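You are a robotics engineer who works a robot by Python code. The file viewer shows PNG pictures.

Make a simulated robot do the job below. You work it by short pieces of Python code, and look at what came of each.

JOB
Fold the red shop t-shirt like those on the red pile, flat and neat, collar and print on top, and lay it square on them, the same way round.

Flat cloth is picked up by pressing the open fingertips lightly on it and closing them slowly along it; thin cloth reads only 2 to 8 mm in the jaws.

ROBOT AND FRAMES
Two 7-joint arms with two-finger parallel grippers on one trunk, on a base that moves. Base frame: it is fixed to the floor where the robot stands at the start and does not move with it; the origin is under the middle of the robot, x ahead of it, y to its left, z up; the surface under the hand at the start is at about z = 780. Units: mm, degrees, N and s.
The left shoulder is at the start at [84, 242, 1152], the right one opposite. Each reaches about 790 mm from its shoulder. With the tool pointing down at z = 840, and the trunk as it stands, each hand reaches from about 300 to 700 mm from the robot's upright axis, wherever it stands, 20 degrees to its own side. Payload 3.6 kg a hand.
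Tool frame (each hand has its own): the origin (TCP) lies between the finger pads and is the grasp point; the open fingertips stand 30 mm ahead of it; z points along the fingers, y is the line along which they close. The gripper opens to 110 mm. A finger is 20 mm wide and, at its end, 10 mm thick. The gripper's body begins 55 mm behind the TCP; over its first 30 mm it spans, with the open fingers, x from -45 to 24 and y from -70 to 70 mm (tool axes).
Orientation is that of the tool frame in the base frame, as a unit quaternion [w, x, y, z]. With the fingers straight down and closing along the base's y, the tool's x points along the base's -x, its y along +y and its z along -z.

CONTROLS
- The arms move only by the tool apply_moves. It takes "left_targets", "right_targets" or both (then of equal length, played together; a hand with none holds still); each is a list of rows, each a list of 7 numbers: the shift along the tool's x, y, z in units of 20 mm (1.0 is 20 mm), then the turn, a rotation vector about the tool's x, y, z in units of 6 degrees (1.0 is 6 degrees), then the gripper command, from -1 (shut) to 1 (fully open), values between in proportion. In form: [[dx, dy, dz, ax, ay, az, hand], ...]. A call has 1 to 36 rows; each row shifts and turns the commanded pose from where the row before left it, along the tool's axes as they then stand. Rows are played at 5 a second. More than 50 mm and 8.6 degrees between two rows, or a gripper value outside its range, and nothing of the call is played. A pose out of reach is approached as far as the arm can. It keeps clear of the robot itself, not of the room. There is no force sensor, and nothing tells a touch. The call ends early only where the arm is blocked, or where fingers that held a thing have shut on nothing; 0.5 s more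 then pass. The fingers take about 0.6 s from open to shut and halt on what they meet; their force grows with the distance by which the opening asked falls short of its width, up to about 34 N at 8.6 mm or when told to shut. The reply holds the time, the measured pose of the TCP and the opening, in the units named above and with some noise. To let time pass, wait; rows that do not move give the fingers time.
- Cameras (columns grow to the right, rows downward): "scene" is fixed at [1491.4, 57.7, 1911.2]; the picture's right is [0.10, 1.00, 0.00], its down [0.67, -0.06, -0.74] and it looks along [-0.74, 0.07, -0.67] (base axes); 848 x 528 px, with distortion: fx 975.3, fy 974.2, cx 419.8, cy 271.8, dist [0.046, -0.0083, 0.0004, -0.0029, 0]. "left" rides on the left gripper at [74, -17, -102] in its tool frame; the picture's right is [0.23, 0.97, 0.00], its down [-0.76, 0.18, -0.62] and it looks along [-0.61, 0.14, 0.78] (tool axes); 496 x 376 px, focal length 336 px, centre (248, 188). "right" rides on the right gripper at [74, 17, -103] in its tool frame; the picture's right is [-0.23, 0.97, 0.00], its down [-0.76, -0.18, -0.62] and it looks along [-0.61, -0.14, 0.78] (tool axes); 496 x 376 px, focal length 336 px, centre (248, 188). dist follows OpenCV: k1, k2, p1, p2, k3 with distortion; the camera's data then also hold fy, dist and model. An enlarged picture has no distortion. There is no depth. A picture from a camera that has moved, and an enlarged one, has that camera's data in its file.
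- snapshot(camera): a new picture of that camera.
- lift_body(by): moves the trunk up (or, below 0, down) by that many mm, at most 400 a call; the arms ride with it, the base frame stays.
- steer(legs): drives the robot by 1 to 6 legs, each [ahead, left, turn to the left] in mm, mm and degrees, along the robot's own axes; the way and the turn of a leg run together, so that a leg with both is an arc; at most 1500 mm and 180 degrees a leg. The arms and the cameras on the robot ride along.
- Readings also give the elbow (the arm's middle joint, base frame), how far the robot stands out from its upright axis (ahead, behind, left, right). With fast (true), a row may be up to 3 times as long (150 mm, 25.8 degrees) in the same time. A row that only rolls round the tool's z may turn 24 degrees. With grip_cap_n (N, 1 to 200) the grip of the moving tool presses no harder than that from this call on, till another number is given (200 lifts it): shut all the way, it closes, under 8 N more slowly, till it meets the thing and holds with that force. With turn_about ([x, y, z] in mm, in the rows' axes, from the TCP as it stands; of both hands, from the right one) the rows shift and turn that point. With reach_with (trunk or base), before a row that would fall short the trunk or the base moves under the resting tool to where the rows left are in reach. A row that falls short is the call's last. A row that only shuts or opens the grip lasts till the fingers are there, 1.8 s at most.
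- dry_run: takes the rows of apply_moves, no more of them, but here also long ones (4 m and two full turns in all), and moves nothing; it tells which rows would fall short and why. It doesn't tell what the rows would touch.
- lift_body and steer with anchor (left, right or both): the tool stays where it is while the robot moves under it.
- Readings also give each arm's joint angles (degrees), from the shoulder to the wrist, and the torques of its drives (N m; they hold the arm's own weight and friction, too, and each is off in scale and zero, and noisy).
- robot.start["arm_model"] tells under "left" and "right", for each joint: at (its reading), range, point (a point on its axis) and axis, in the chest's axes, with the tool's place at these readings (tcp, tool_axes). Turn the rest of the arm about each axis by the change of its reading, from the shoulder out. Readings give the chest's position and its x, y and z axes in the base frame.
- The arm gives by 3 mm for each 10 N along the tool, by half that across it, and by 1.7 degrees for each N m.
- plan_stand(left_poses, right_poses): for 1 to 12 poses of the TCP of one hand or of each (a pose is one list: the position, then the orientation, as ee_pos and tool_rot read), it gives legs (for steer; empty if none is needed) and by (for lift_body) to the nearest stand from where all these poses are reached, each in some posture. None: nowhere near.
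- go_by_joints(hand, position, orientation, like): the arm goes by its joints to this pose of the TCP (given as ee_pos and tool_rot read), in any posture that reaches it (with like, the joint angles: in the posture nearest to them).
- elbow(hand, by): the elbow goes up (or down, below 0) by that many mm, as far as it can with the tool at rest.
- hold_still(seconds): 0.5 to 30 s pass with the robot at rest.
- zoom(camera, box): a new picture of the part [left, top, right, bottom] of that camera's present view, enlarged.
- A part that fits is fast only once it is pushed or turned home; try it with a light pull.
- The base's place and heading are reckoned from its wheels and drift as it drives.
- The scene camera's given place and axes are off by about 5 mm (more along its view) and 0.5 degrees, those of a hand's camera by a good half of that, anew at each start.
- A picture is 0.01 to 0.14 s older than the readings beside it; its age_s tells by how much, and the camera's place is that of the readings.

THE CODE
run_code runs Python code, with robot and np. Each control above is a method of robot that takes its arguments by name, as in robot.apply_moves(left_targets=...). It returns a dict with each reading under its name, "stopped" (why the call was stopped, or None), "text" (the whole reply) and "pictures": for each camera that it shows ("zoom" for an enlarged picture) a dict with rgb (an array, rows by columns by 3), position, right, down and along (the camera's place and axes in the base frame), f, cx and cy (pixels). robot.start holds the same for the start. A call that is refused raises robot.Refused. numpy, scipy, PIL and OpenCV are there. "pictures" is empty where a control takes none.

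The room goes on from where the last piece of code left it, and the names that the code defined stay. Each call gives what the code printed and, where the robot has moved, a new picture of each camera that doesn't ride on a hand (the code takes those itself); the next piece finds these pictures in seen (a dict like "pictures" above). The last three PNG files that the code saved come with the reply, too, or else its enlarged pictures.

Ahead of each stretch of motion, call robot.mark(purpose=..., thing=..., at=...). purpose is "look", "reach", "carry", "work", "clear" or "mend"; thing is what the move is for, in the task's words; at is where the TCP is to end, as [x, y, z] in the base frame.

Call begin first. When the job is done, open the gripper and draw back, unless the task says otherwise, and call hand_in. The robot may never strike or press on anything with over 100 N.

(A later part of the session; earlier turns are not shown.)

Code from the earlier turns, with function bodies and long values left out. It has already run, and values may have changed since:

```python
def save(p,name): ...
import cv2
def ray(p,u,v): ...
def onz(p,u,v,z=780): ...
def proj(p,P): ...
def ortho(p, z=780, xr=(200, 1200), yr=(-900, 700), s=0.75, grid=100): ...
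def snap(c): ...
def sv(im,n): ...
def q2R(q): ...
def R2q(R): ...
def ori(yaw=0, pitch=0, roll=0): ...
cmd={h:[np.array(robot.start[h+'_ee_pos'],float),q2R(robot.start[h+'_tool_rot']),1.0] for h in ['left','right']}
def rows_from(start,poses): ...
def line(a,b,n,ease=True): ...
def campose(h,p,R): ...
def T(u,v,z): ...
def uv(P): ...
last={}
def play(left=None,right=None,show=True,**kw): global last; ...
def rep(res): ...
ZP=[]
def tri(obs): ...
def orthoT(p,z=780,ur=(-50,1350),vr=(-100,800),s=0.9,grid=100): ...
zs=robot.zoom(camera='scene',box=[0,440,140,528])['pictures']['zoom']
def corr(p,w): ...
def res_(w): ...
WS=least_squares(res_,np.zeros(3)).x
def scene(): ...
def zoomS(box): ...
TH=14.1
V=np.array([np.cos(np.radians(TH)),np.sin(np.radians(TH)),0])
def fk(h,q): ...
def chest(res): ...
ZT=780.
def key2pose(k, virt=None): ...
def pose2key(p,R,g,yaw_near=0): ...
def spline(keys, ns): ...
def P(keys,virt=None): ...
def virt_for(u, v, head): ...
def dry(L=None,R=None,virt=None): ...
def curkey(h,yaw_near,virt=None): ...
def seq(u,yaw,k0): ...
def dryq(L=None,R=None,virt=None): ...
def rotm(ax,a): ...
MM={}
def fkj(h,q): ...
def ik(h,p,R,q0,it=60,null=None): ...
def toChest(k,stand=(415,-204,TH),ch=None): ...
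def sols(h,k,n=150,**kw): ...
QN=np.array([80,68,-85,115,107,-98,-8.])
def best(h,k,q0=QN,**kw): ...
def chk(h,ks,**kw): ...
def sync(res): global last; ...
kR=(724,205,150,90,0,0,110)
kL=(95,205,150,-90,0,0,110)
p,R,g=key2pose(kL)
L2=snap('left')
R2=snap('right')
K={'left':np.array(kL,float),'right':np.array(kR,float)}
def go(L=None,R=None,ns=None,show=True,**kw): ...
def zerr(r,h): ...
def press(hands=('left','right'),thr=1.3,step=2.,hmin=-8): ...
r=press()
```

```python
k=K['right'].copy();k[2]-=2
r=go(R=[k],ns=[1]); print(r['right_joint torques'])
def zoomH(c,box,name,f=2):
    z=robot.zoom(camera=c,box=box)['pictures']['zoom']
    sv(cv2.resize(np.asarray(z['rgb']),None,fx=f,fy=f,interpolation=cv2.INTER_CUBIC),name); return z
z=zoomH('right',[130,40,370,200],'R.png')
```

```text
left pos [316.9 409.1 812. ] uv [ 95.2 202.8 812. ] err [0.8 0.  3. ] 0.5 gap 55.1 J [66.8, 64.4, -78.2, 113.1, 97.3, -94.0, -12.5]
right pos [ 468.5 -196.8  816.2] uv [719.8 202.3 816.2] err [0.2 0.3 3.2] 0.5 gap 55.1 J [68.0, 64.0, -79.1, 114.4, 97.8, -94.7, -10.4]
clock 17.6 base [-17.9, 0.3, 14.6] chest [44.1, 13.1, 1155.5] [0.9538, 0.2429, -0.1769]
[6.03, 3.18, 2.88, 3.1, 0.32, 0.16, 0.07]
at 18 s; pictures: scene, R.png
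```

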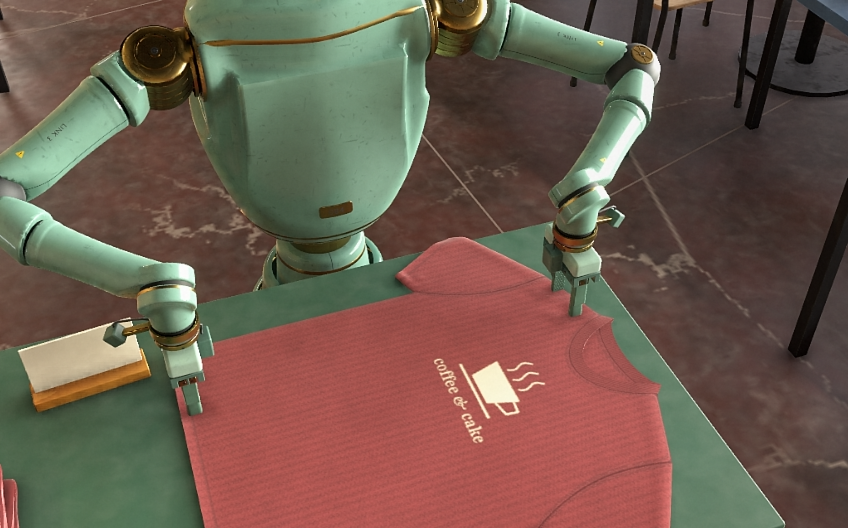

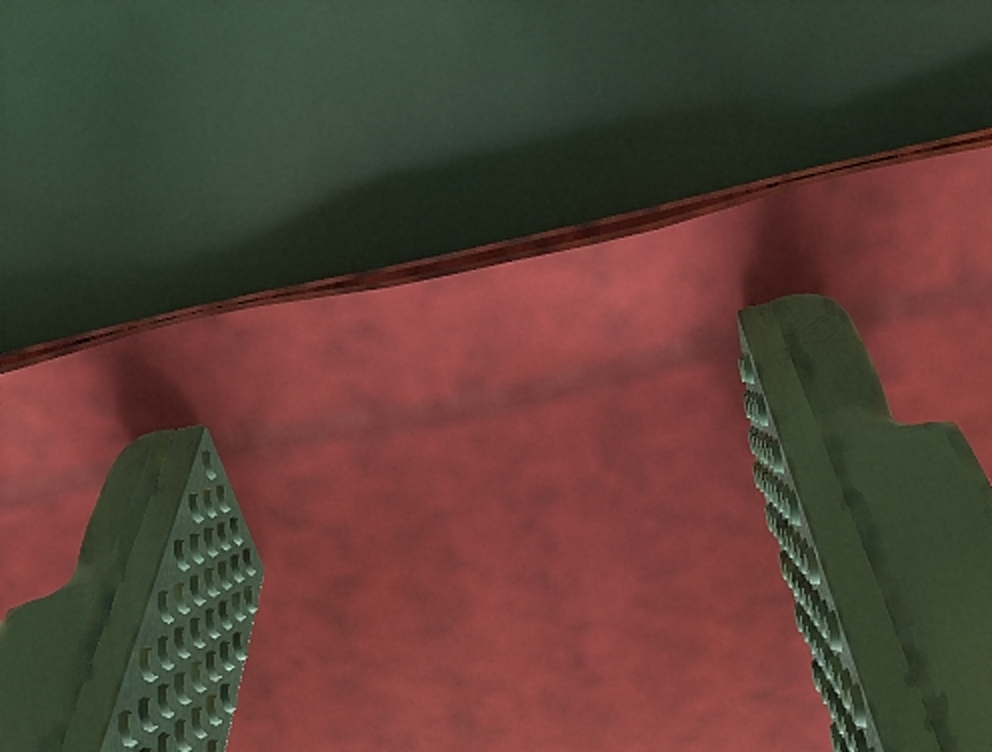

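```python
def grip(gap,n,hands=('left','right'),dh=0,show=True):
    a={}
    for h in hands:
        k0=K[h].copy();k1=k0.copy();k1[6]=gap;k1[2]+=dh
        a[h]=P([k0+(k1-k0)*(i+1)/n for i in range(n)]+[k1]); K[h]=k1
    return play(show=show,**a)
robot.mark(purpose='work',thing='red t-shirt, pinch the near fold line',at=cmd['right'][0].tolist())
r=grip(0,11)
z=zoomH('right',[100,20,400,220],'R.png');z=zoomH('left',[100,20,400,220],'L.png')
```

```text
left pos [317.  409.  812.2] uv [ 95.3 202.9 812.2] err [ 0.9 -0.1  3.2] 0.5 gap 6.1 J [66.8, 64.4, -78.1, 113.1, 97.5, -93.9, -12.6]
right pos [ 468.5 -196.8  816.1] uv [719.8 202.3 816.1] err [0.2 0.3 3.1] 0.4 gap 6.5 J [67.9, 64.0, -79.0, 114.3, 97.9, -94.5, -10.4]
clock 26.9 base [-17.9, 0.3, 14.6] chest [44.1, 13.1, 1155.5] [0.9538, 0.2428, -0.1769]
at 27 s; pictures: scene, R.png, L.png
```

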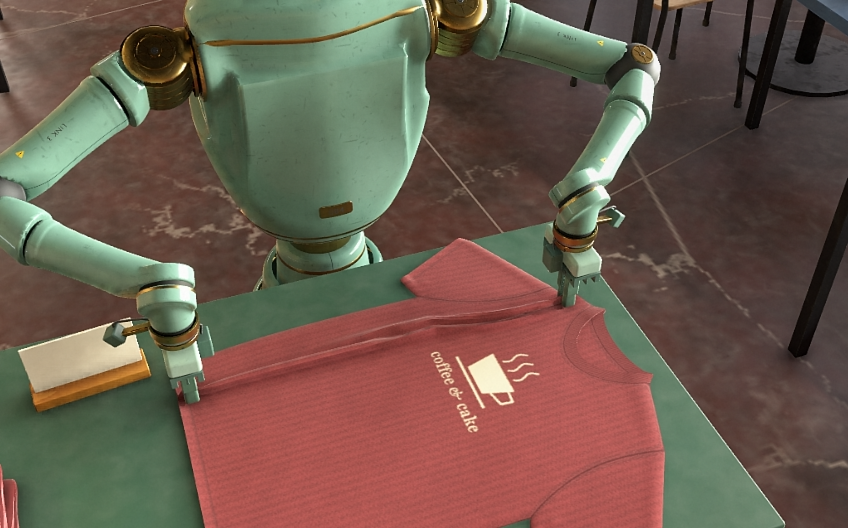

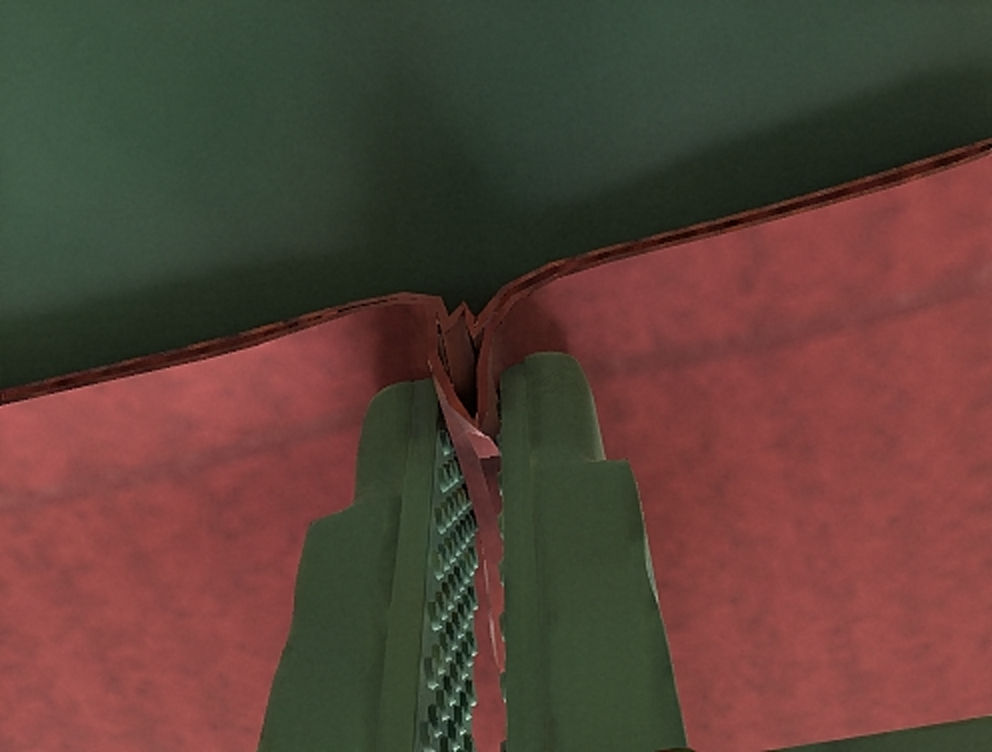

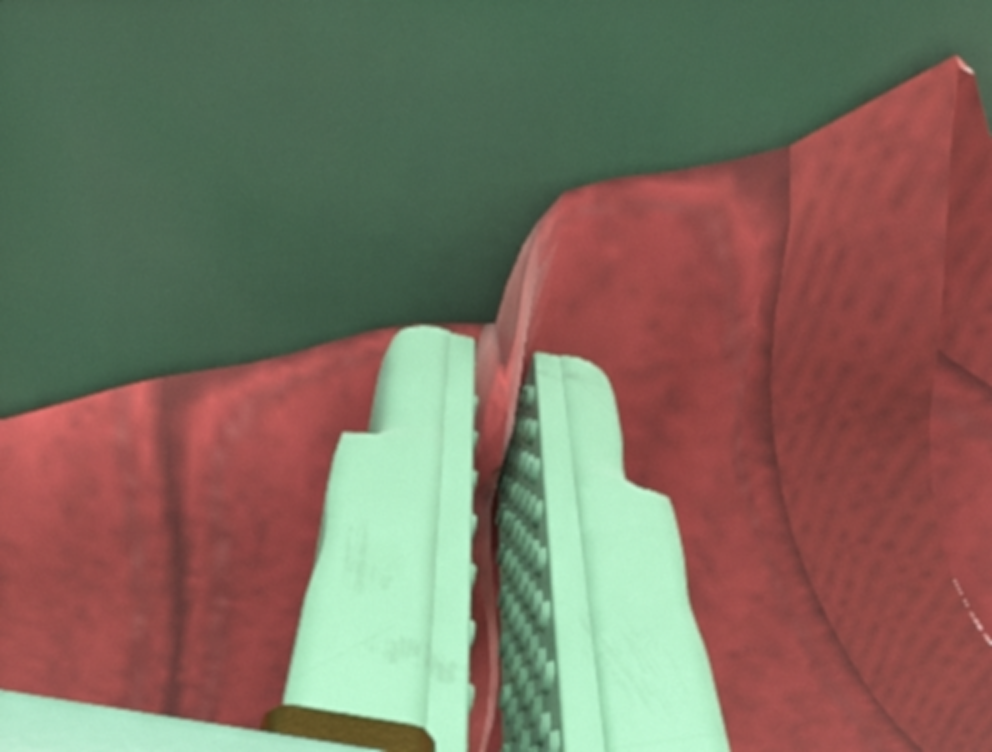

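```python
robot.mark(purpose='work',thing='red t-shirt, fold the near side under',at=key2pose((724,380,235,90,0,0,0))[0].tolist())
r=go([(93,230,55,-90,0,0,0)],[(722,230,59,90,0,0,0)],[6])
z=zoomH('right',[60,0,440,260],'R.png');z=zoomH('left',[60,0,440,260],'L.png')
```

```text
left pos [343.3 417.7 864.9] uv [ 93.3 230.5 864.9] err [ 0.6 -0.1 -0.1] 0.2 gap 3.4 J [74.4, 63.3, -76.1, 111.0, 107.9, -102.9, -11.0]
right pos [ 495.6 -191.9  869.5] uv [721.6 229.7 869.5] err [-0.4  0.3  0.5] 0.3 gap 3.8 J [75.6, 63.1, -77.0, 112.3, 108.5, -103.1, -9.0]
clock 28.6 base [-17.9, 0.3, 14.6] chest [45.1, 13.5, 1155.4] [0.9536, 0.2428, -0.1779]
at 29 s; pictures: scene, R.png, L.png
```

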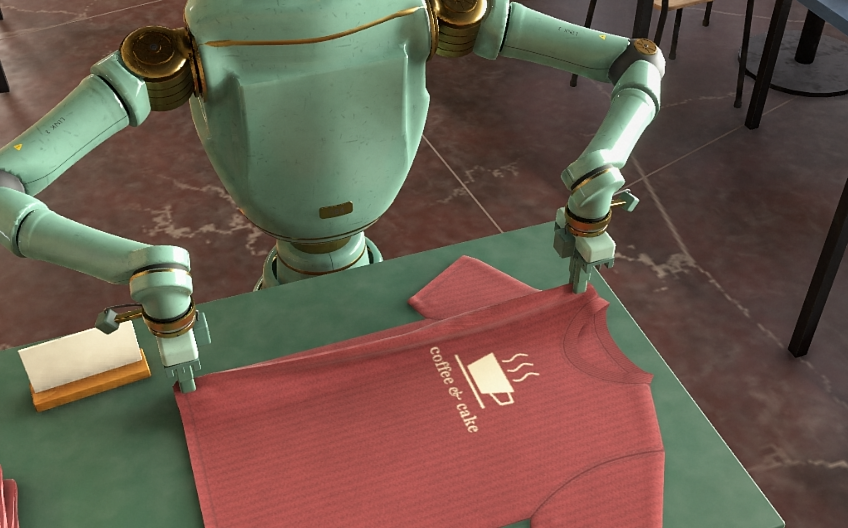

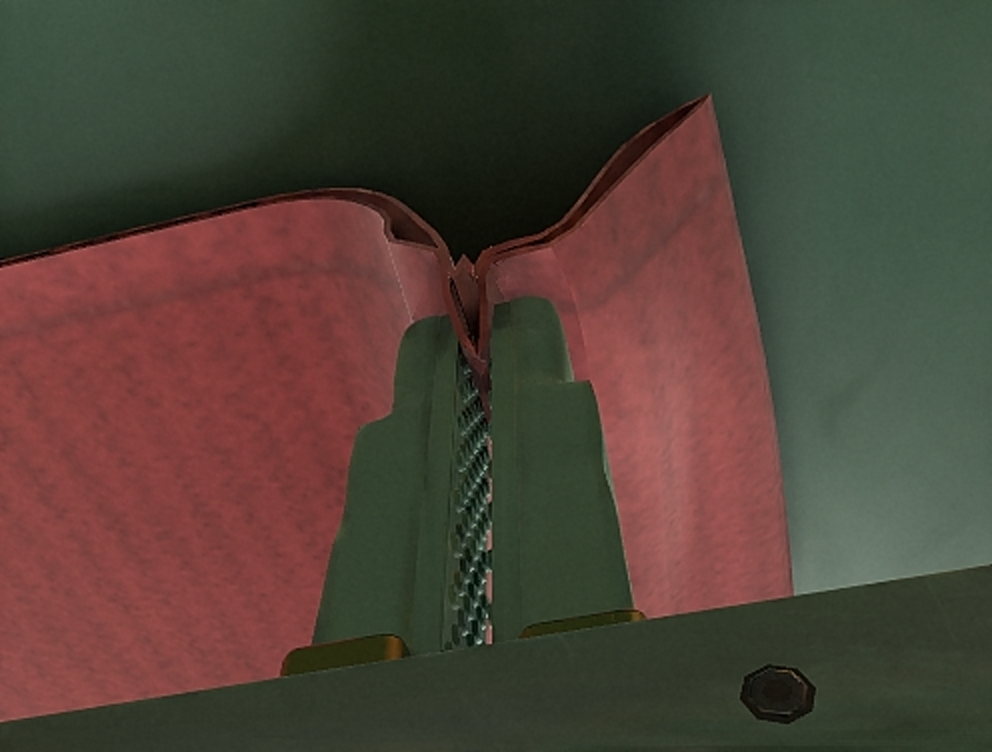

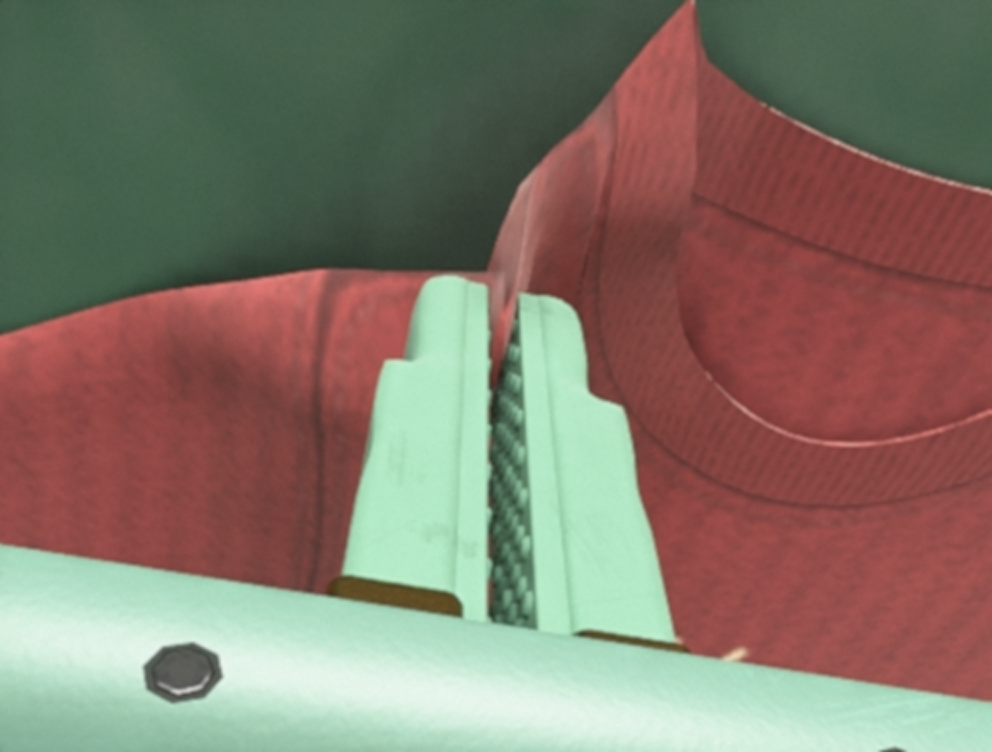

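```python
r=go([(92,375,232,-90,0,0,0)],[(723,375,236,90,0,0,0)],[12])
print(r['left_joint torques'],r['right_joint torques'])
save(snap('left'),'L.png');save(snap('right'),'R.png')
```

```text
left pos [ 481.7  454.7 1042.5] uv [  91.1  373.8 1042.5] err [-1.4  0.6  0.5] 0.4 gap 3.4 J [101.4, 41.7, -75.9, 70.7, 133.3, -130.9, -13.7]
right pos [ 635.9 -158.2 1046.8] uv [ 723.1  374.  1046.8] err [-0.9 -0.3  0.8] 0.3 gap 3.8 J [102.5, 41.3, -77.1, 71.4, 134.4, -130.9, -12.4]
clock 32.6 base [-17.9, 0.3, 14.6] chest [45.3, 13.7, 1155.2] [0.9536, 0.2428, -0.178]
[23.07, 0.04, 8.39, -0.08, -0.24, -0.56, -0.1] [14.22, 0.79, 4.35, 0.67, -0.05, -0.27, 0.08]
at 33 s; pictures: scene, L.png, R.png
```

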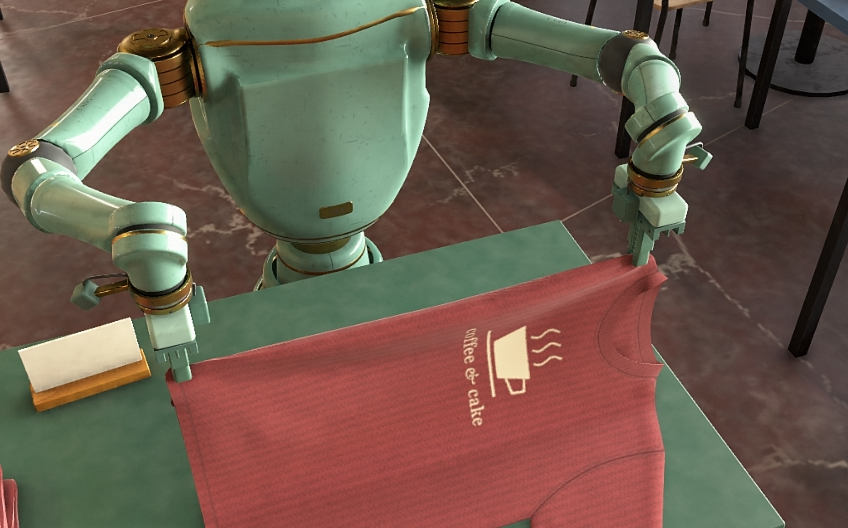

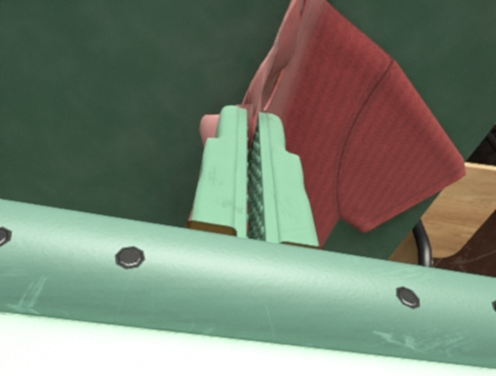

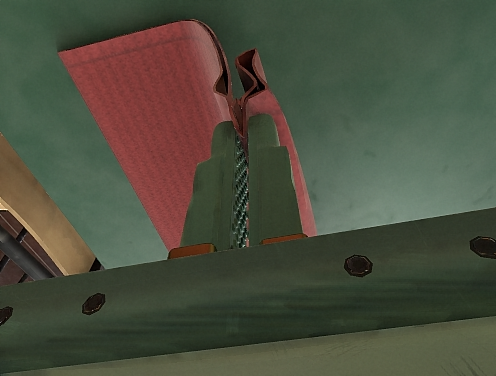

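```python
def onv(p,u_,v_,v):
    o,d=ray(p,u_,v_); t=(v-uv(o)[1])/(d@V); return uv(o+d*t)-[0,0,ZT]
S=scene()
for q in [(200,362),(300,342),(400,317),(500,288),(600,262),(628,255)]: print(onv(S,*q,375).round())
L=snap('left')
print(proj(L,[T(200,v,ZT+h) for v,h in [(375,20),(360,10),(340,2),(320,2),(300,2)]]).round())
z=zoomH('left',[150,40,330,240],'L.png')
z=zoomH('right',[150,0,350,240],'R.png')
Lk=[(92,275,128,-90,8,0,0),(92,175,24,-90,22,0,0),(92,148,8,-90,27,0,0)]
Rk=[(723,275,132,90,8,0,0),(723,175,28,90,22,0,0),(723,148,12,90,27,0,0)]
print(dryq(Lk+[(85,135,45,-90,20,0,30)],Rk+[(730,135,49,90,20,0,30)]))
for k in spline([K['right']]+[np.array(a,float) for a in Rk],[7,7,4]):
    p,R,g=key2pose(k); print(k.round(),(uv(p+R.apply([80,17,-108]))-[0,0,ZT]).round())
```

```text
[701. 375. 240.]
[574. 375. 233.]
[439. 375. 233.]
[296. 375. 242.]
[146. 375. 245.]
[103. 375. 245.]
[[226. 123.]
 [213. 116.]
 [197. 110.]
 [179. 106.]
 [162. 102.]]
right hand would fall short: row 4 (row 4: joint 4 at its end; short by 7.0 mm and 1.0 degrees; the last pose is in reach with the trunk moved by 50.0 mm)
[723. 372. 233.  90.   0.   0.   0.] [803. 355. 371.]
[723. 364. 224.  90.   1.   0.   0.] [803. 345. 362.]
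[723. 349. 209.  90.   2.   0.   0.] [803. 329. 347.]
[723. 332. 191.  90.   3.   0.   0.] [803. 308. 328.]
[723. 315. 174.  90.   4.   0.   0.] [803. 288. 310.]
[723. 298. 156.  90.   6.   0.   0.] [803. 267. 291.]
[723. 281. 138.  90.   7.   0.   0.] [803. 246. 273.]
[723. 263. 119.  90.   9.   0.   0.] [803. 224. 253.]
[723. 244.  99.  90.  12.   0.   0.] [803. 200. 230.]
[723. 225.  77.  90.  14.   0.   0.] [803. 174. 207.]
[723. 207.  58.  90.  17.   0.   0.] [803. 150. 185.]
[723. 190.  41.  90.  20.   0.   0.] [803. 128. 165.]
[723. 177.  29.  90.  22.   0.   0.] [803. 110. 151.]
[723. 167.  22.  90.  23.   0.   0.] [803.  96. 142.]
[723. 158.  16.  90.  25.   0.   0.] [803.  84. 134.]
[723. 152.  13.  90.  26.   0.   0.] [803.  76. 129.]
[723. 149.  12.  90.  27.   0.   0.] [803.  71. 128.]
[723. 148.  12.  90.  27.   0.   0.] [803.  70. 127.]
at 33 s; pictures: scene, L.png, R.png
```

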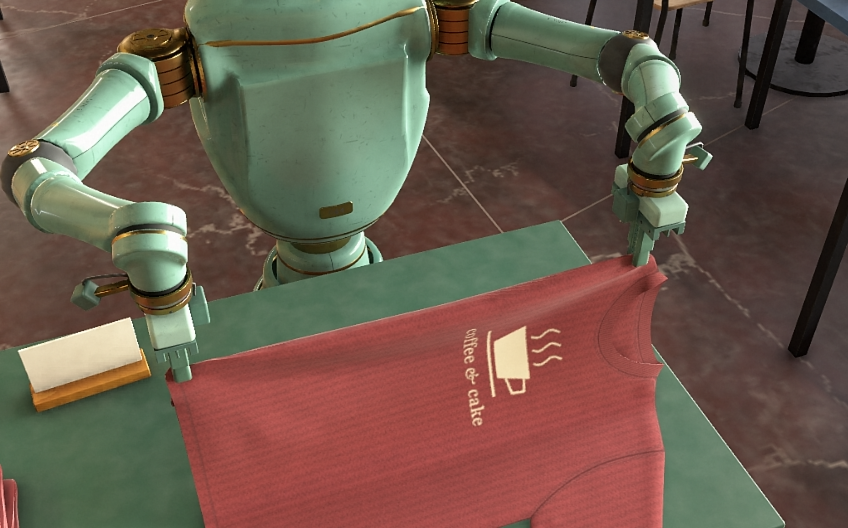

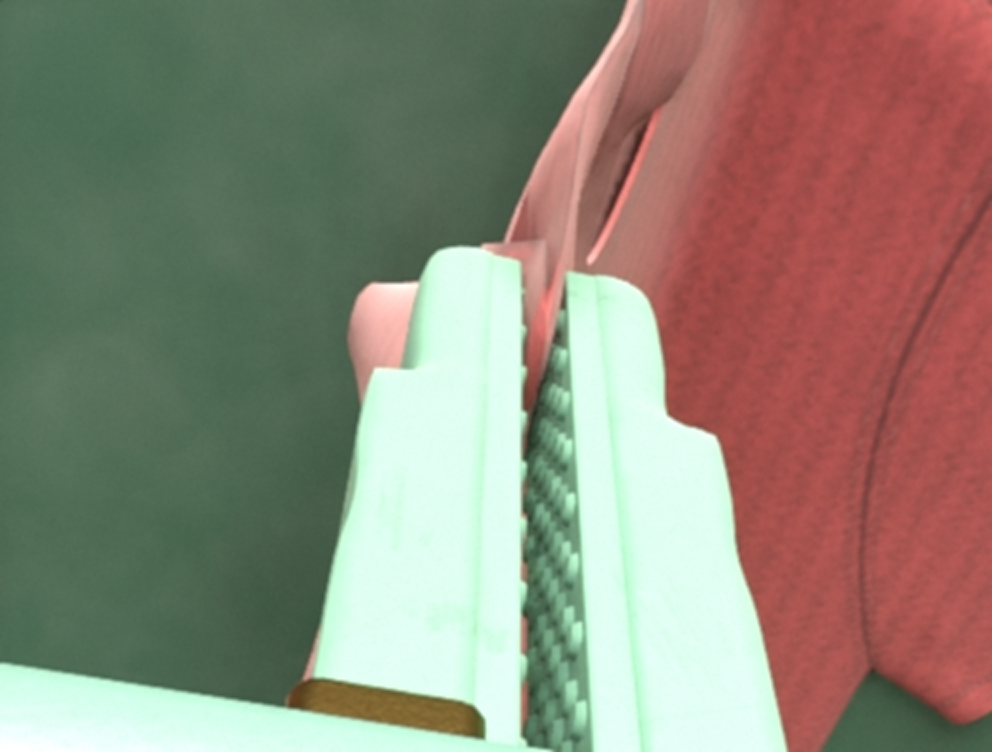

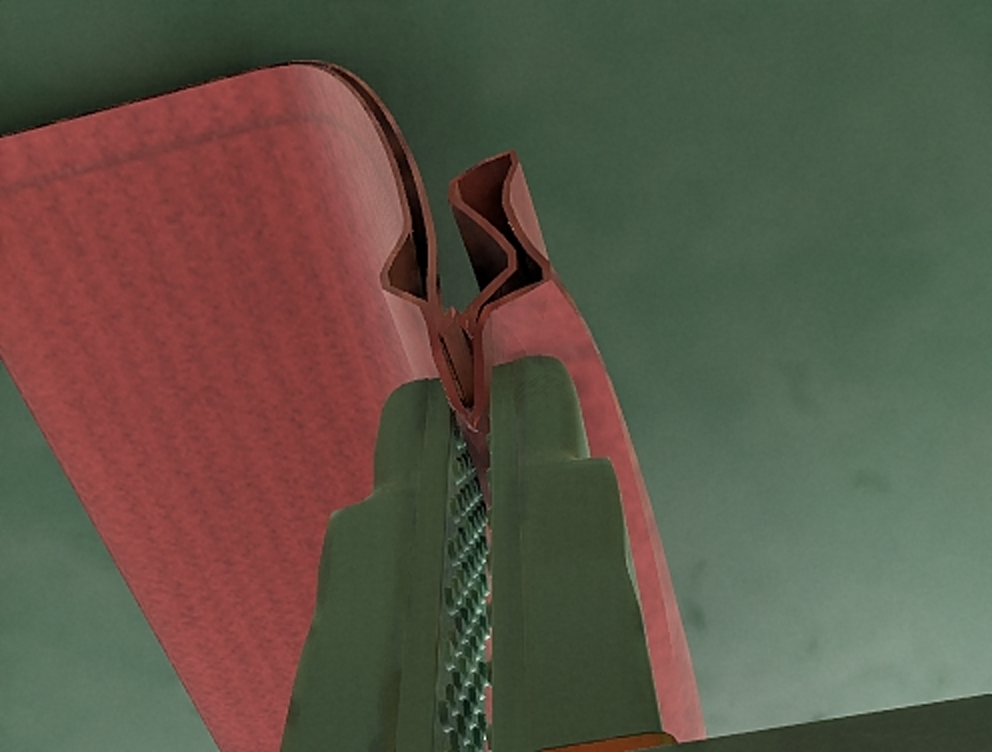

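```python
path=[(410,252,0),(372,222,2),(328,178,5),(270,108,12),(200,44,22),(148,8,27)]
Lk=[(92,v,h,-90,t,0,0) for v,h,t in path];Rk=[(723,v,h+4,90,t,0,0) for v,h,t in path]
t_=dryq(Lk,Rk);print(t_)
if 'every row' in t_:
    robot.mark(purpose='work',thing='red t-shirt, fold the near side under',at=key2pose(Rk[-1])[0].tolist())
    r=go(Lk,Rk,[5,4,3,4,5,6])
    save(snap('left'),'L.png');save(snap('right'),'R.png')
    sv(orthoT(scene(),z=786,ur=(-50,1000),vr=(-60,720),s=1.2,grid=50),'oS.png')
```

```text
every row is in reach
left pos [249.4 395.8 814.9] uv [ 91.6 134.1 814.9] err [-0.3  0.3  0.2] 0.3 gap 3.4 J [49.3, 82.4, -80.6, 139.6, 44.2, -70.1, 4.9]
right pos [ 403.2 -216.8  819.9] uv [723.2 134.  819.9] err [-0.3 -0.3  1.2] 0.3 gap 3.8 J [51.0, 81.3, -81.6, 141.2, 45.5, -73.7, 7.0]
clock 38.9 base [-17.9, 0.3, 14.6] chest [44.9, 13.6, 1155.2] [0.9537, 0.2428, -0.1777]
at 39 s; pictures: scene, L.png, R.png, oS.png
```

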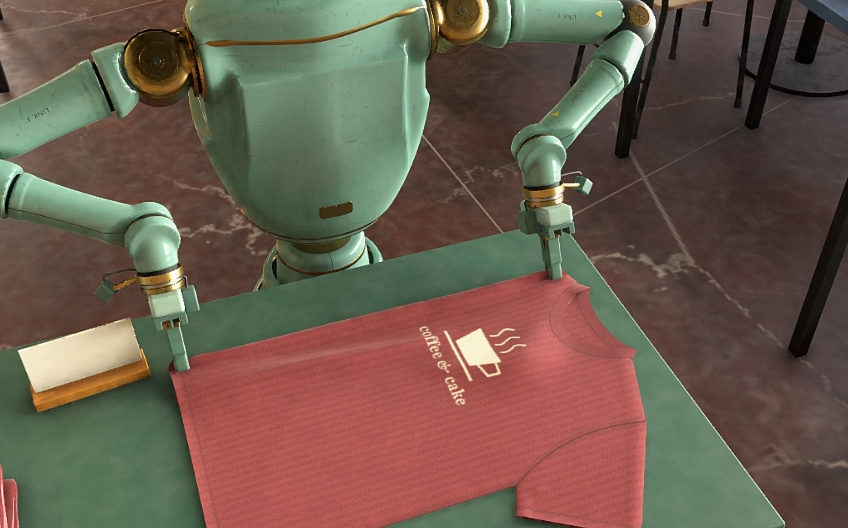

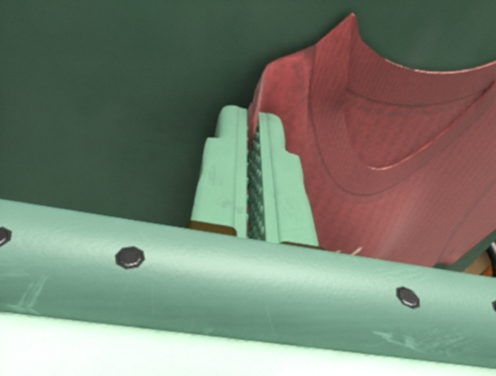

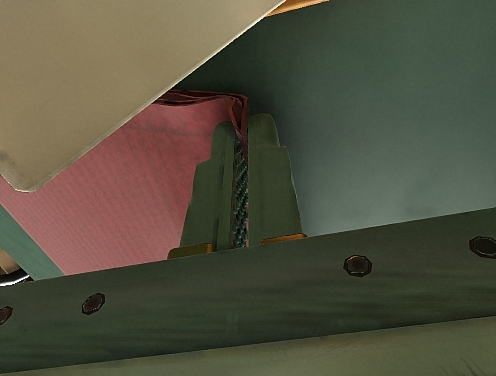

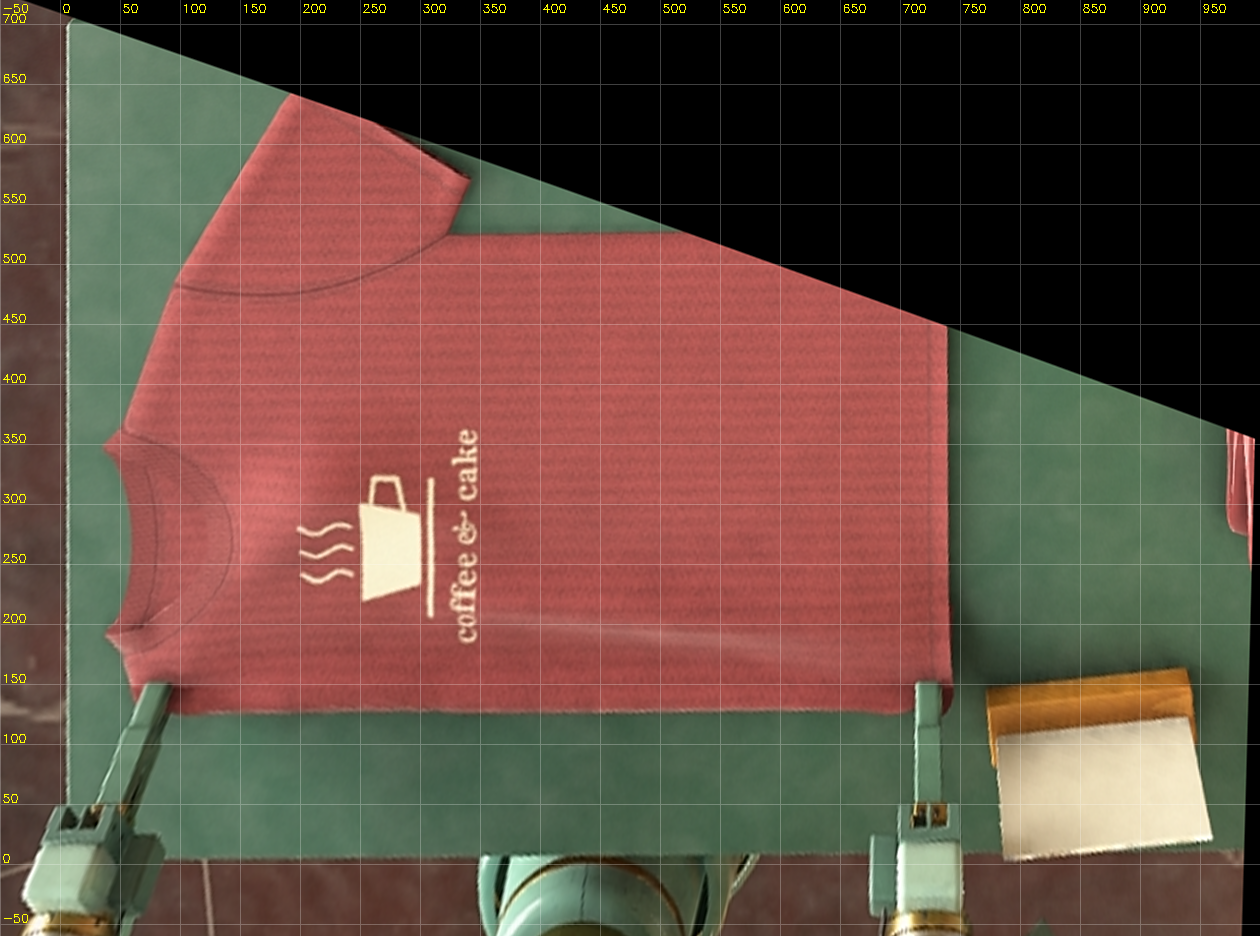

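```python
z=zoomH('right',[120,50,300,170],'R.png')
z=zoomS([400,250,660,440]);save(z,'z0.png')
z=zoomS([150,280,430,460]);save(z,'z1.png')
```

```text
at 39 s; pictures: R.png, z0.png, z1.png
```

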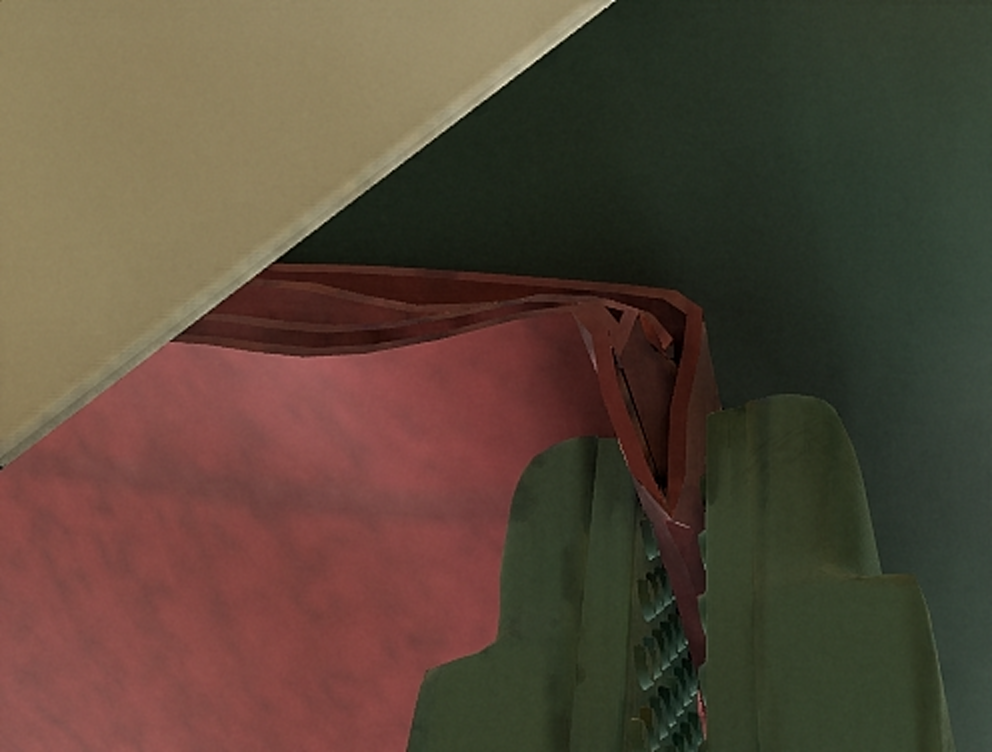

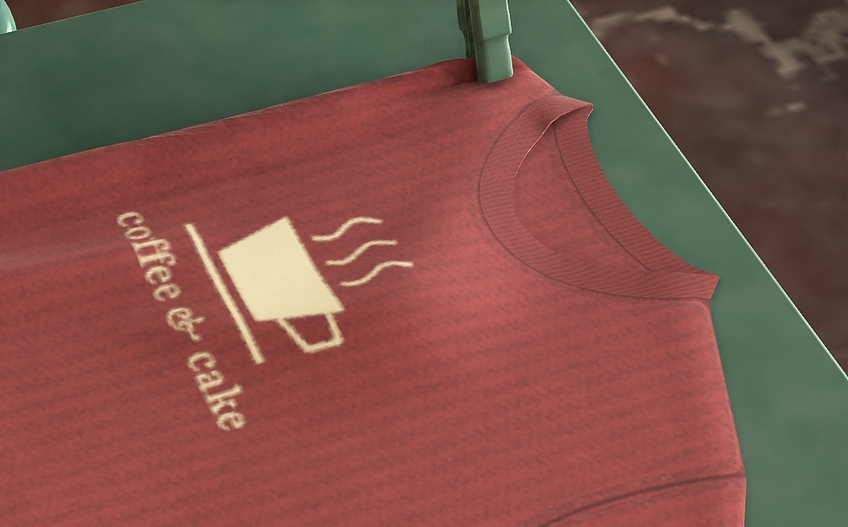

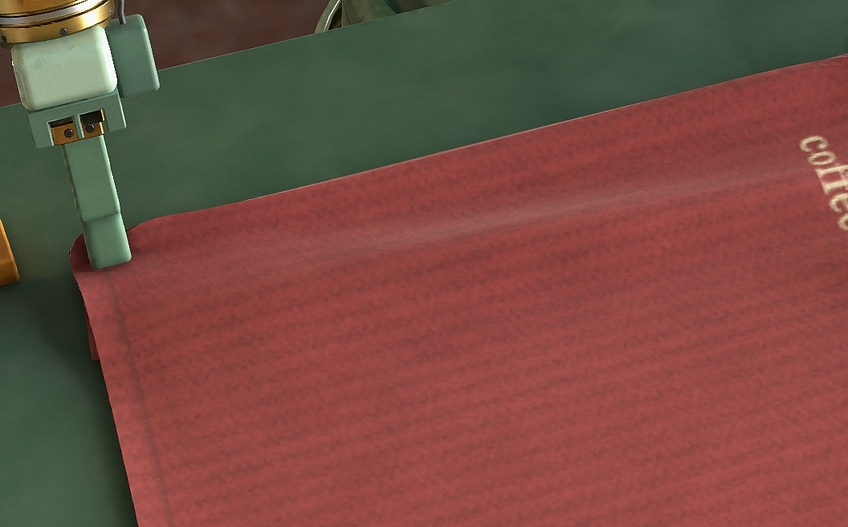

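```python
def ps(keys): 
    return [[*map(float,key2pose(k)[0]),*R2q(key2pose(k)[1])] for k in keys]
for t in (-20,-27):
    r=robot.plan_stand(left_poses=ps([(95,414,0,-90,0,0,0),(92,150,240,-90,0,0,0),(92,398,10,-90,t,0,0)]),right_poses=ps([(720,414,0,90,0,0,0),(723,150,240,90,0,0,0),(723,398,10,90,t,0,0)]))
    print(r['text'])
path=[(147,14,27,24),(143,50,16,36),(200,130,5,56),(412,170,0,56)]
Lk=[(92,v,h,-90,t,0,g) for v,h,t,g in path];Rk=[(723,v,h+4,90,t,0,g) for v,h,t,g in path]
Lk[-1]=(95,412,170,-90,0,0,56);Rk[-1]=(720,412,174,90,0,0,56)
t_=dryq(Lk,Rk);print(t_)
if 'every row' in t_:
    robot.mark(purpose='clear',thing='red t-shirt, near fold',at=key2pose(Rk[1])[0].tolist())
    r=go(Lk[:1],Rk[:1],[4],show=False)
    robot.mark(purpose='reach',thing='red t-shirt, far fold line',at=key2pose((720,412,4,90,0,0,56))[0].tolist())
    r=go(Lk[1:],Rk[1:],[4,4,7])
    L3=snap('left');R3=snap('right')
    sv(np.hstack([orthoT(L3,z=784,ur=(0,350),vr=(100,680),s=1.4,grid=50),orthoT(R3,z=784,ur=(470,820),vr=(100,680),s=1.4,grid=50)]),'o.png')
    sv(orthoT(scene(),z=786,ur=(-50,1000),vr=(-60,720),s=1.2,grid=50),'oS.png')
```

```text
legs: []
by: -200.0
legs: []
by: -200.0
every row is in reach
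left pos [519.1 461.  981.1] uv [ 94.1 411.6 981.1] err [-0.6  0.8  1.1] 0.3 gap 55.8 J [92.7, 33.7, -68.9, 57.2, 119.3, -125.1, -25.3]
right pos [ 671.4 -145.8  985.2] uv [719.7 411.5 985.2] err [-0.6  0.1  1.2] 0.3 gap 55.6 J [93.4, 33.7, -69.8, 58.5, 120.5, -125.4, -23.5]
clock 43.8 base [-17.9, 0.3, 14.6] chest [45.4, 13.7, 1154.7] [0.9535, 0.2428, -0.1784]
at 44 s; pictures: scene, o.png, oS.png
```

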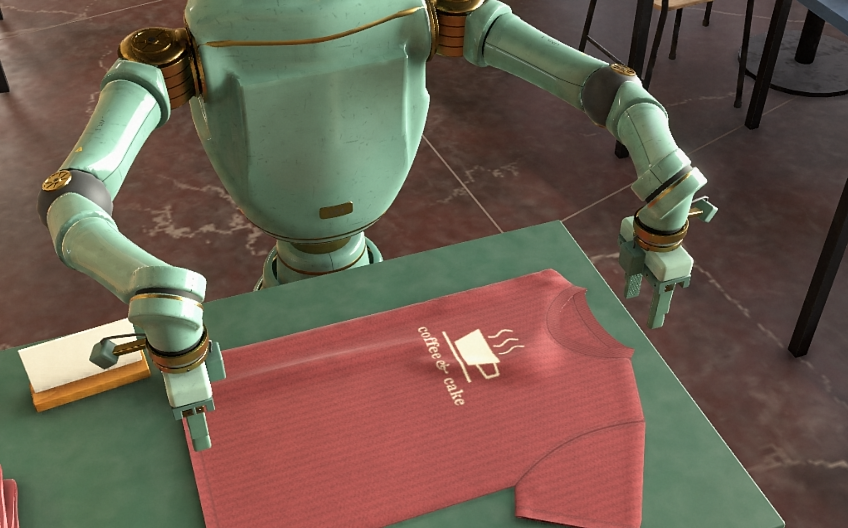

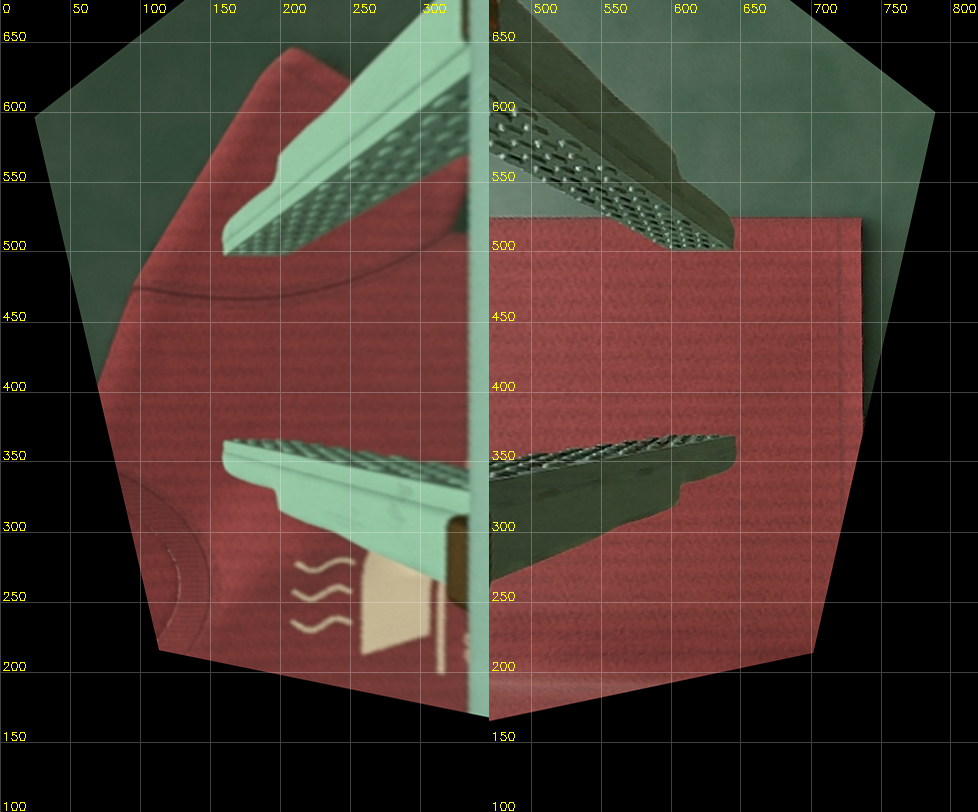

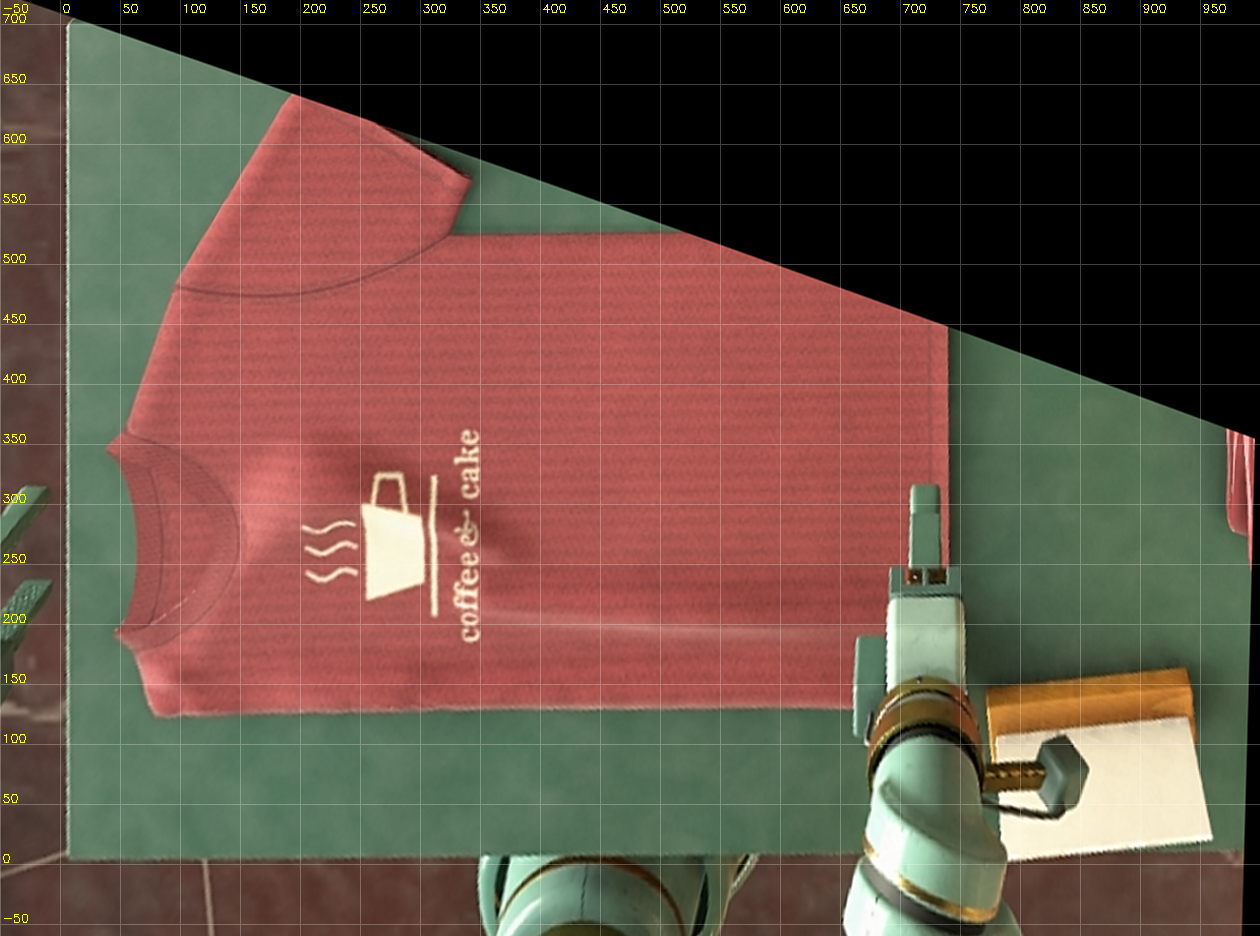

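```python
zsc=corr(zs,WS)
for a,b in [((10,135),(272/2,203/2)),((98,238),(297/2,90/2))]:
    Pp,e=tri([(zsc,*a),(ZP[1],*b)]); print(uv(Pp).round(),e)
for z in (815,825,835,845):
    pts={n:uv(onz(ZP[0],x/2,y/2,z))[:2].round() for n,(x,y) in dict(nl=(400,97),nr=(88,522),fr=(530,704),tip=(623,657),txt0=(443,258),txt1=(238,510),left=(680,295),rmid=(300,615)).items()}
    print(z,pts,np.linalg.norm(pts['txt0']-pts['txt1']).round())
sv(orthoT(ZP[0],z=828,ur=(900,1320),vr=(220,660),s=2,grid=50),'oR.png')
```

```text
[987. 276. 824.] [2.2, 2.2]
[977. 280. 786.] [1.7, 1.7]
815 {'nl': array([991., 278.]), 'nr': array([1272.,  276.]), 'fr': array([1275.,  620.]), 'tip': array([1204.,  638.]), 'txt0': array([1038.,  341.]), 'txt1': array([1221.,  344.]), 'left': array([993., 451.]), 'rmid': array([1277.,  425.])} 183.0
825 {'nl': array([988., 274.]), 'nr': array([1263.,  272.]), 'fr': array([1266.,  609.]), 'tip': array([1196.,  626.]), 'txt0': array([1034.,  335.]), 'txt1': array([1213.,  338.]), 'left': array([990., 444.]), 'rmid': array([1268.,  418.])} 179.0
835 {'nl': array([985., 270.]), 'nr': array([1254.,  268.]), 'fr': array([1257.,  597.]), 'tip': array([1189.,  615.]), 'txt0': array([1030.,  330.]), 'txt1': array([1205.,  333.]), 'left': array([988., 436.]), 'rmid': array([1259.,  411.])} 175.0
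845 {'nl': array([982., 266.]), 'nr': array([1245.,  264.]), 'fr': array([1248.,  586.]), 'tip': array([1181.,  603.]), 'txt0': array([1026.,  325.]), 'txt1': array([1197.,  328.]), 'left': array([985., 428.]), 'rmid': array([1250.,  404.])} 171.0
at 44 s; pictures: oR.png
```

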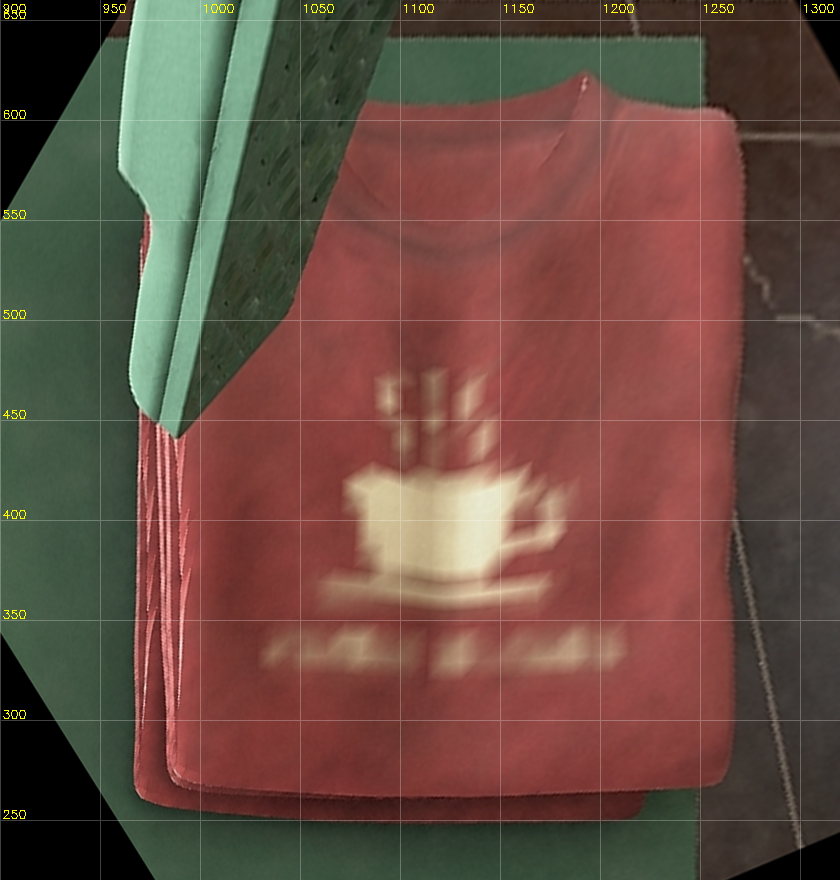

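```python
def synck():
    for h in ('left','right'):
        g=K[h][6]; K[h]=pose2key(*cmd[h],K[h][3]); K[h][6]=g
r=robot.lift_body(by=-145); sync(r); synck(); print(r['stopped']); rep(r); print(K, r['trunk travel left (down, up)'])
for t in (-15,-20,-27):
    path=[(407,0,0),(150,250,0),(270,110,-8),(392,10,t)]
    print(t,dryq([(95,v,h,-90,t_,0,0) for v,h,t_ in path],[(720,v+11,h+4,90,t_,0,0) for v,h,t_ in path]))
```

```text
None
left pos [519.1 461.4 837.7] uv [ 93.7 411.7 837.7] err [0. 0. 0.] 0.0 gap 55.8 J [101.3, 45.6, -70.6, 80.2, 126.4, -126.9, -12.5]
right pos [ 671.4 -146.4  841.7] uv [720.3 411.3 841.7] err [0. 0. 0.] 0.0 gap 55.6 J [102.5, 45.5, -72.0, 81.3, 127.4, -126.4, -11.3]
clock 46.1 base [-18.0, 0.3, 14.6] chest [104.4, 28.7, 1009.1] [0.9084, 0.2313, -0.3482]
{'left': array([ 93.71309953, 411.67295876,  27.7       , -89.9705265 ,
        -0.        ,   0.        ,  56.        ]), 'right': array([7.20219635e+02, 4.11325471e+02, 3.17001200e+01, 9.02806684e+01,
       1.94974258e-02, 1.60890360e-01, 5.60000000e+01])} [-123.0, 640.0]
-15 left hand would fall short: row 2, 3 (row 2: joint 1, 5 at its end; short by 85.0 mm and 0.0 degrees; another posture of the arm reaches the last pose)
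right hand would fall short: row 2, 3 (row 2: joint 1, 5 at its end; short by 84.0 mm and 0.0 degrees; another posture of the arm reaches the last pose)
-20 left hand would fall short: row 2, 3 (row 2: joint 1, 5 at its end; short by 85.0 mm and 0.0 degrees; another posture of the arm reaches the last pose)
right hand would fall short: row 2, 3 (row 2: joint 1, 5 at its end; short by 84.0 mm and 0.0 degrees; another posture of the arm reaches the last pose)
-27 left hand would fall short: row 2, 3 (row 2: joint 1, 5 at its end; short by 85.0 mm and 0.0 degrees; another posture of the arm reaches the last pose)
right hand would fall short: row 2, 3 (row 2: joint 1, 5 at its end; short by 84.0 mm and 0.0 degrees; another posture of the arm reaches the last pose)
at 46 s; pictures: scene
```

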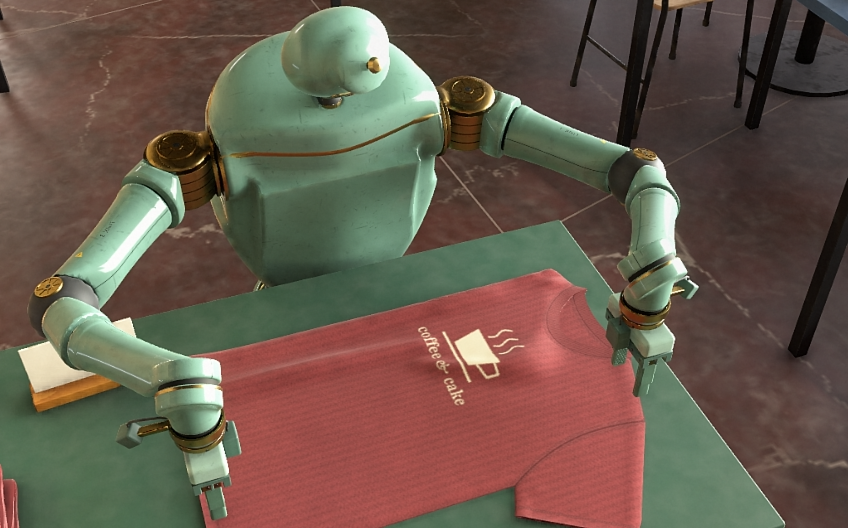

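```python
def LR(path,uL=92,uR=723,dv=11): return [(uL,v,h,-90,t_,0,0) for v,h,t_ in path],[(uR,v+dv,h+4,90,t_,0,0) for v,h,t_ in path]
for top,tt,te in ((150,15,-20),(150,25,-20),(150,35,-27),(170,20,-20),(170,25,-27)):
    path=[(406,0,0),(340,70,tt*.2),(270,150,tt*.6),(top+40,225,tt*.9),(top,245,tt),(top+38,218,tt*.85),(top+80,175,tt*.6),(280,108,tt*.1),(345,44,te*.6),(392,10,te)]
    print(top,tt,te,dryq(*LR(path)))
```

```text
150 15 -20 left hand would fall short: row 5 (row 5: joint 1, 5 at its end; short by 47.0 mm and 1.0 degrees; another posture of the arm reaches the last pose)
right hand would fall short: row 5 (row 5: joint 1, 5 at its end; short by 42.0 mm and 1.0 degrees; another posture of the arm reaches the last pose)
150 25 -20 left hand would fall short: row 5 (row 5: joint 1, 5 at its end; short by 21.0 mm and 1.0 degrees; another posture of the arm reaches the last pose)
right hand would fall short: row 5 (row 5: joint 1, 5 at its end; short by 13.0 mm and 0.0 degrees; another posture of the arm reaches the last pose)
150 35 -27 left hand would fall short: row 5 (row 5: joint 4, 5 at its end; short by 12.0 mm and 1.0 degrees; another posture of the arm reaches the last pose)
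170 20 -20 left hand would fall short: row 5 (row 5: joint 1, 5 at its end; short by 16.0 mm and 1.0 degrees; another posture of the arm reaches the last pose)
right hand would fall short: row 5 (row 5: joint 1, 5 at its end; short by 9.0 mm and 0.0 degrees; another posture of the arm reaches the last pose)
170 25 -27 every row is in reach
at 46 s; pictures: scene
```

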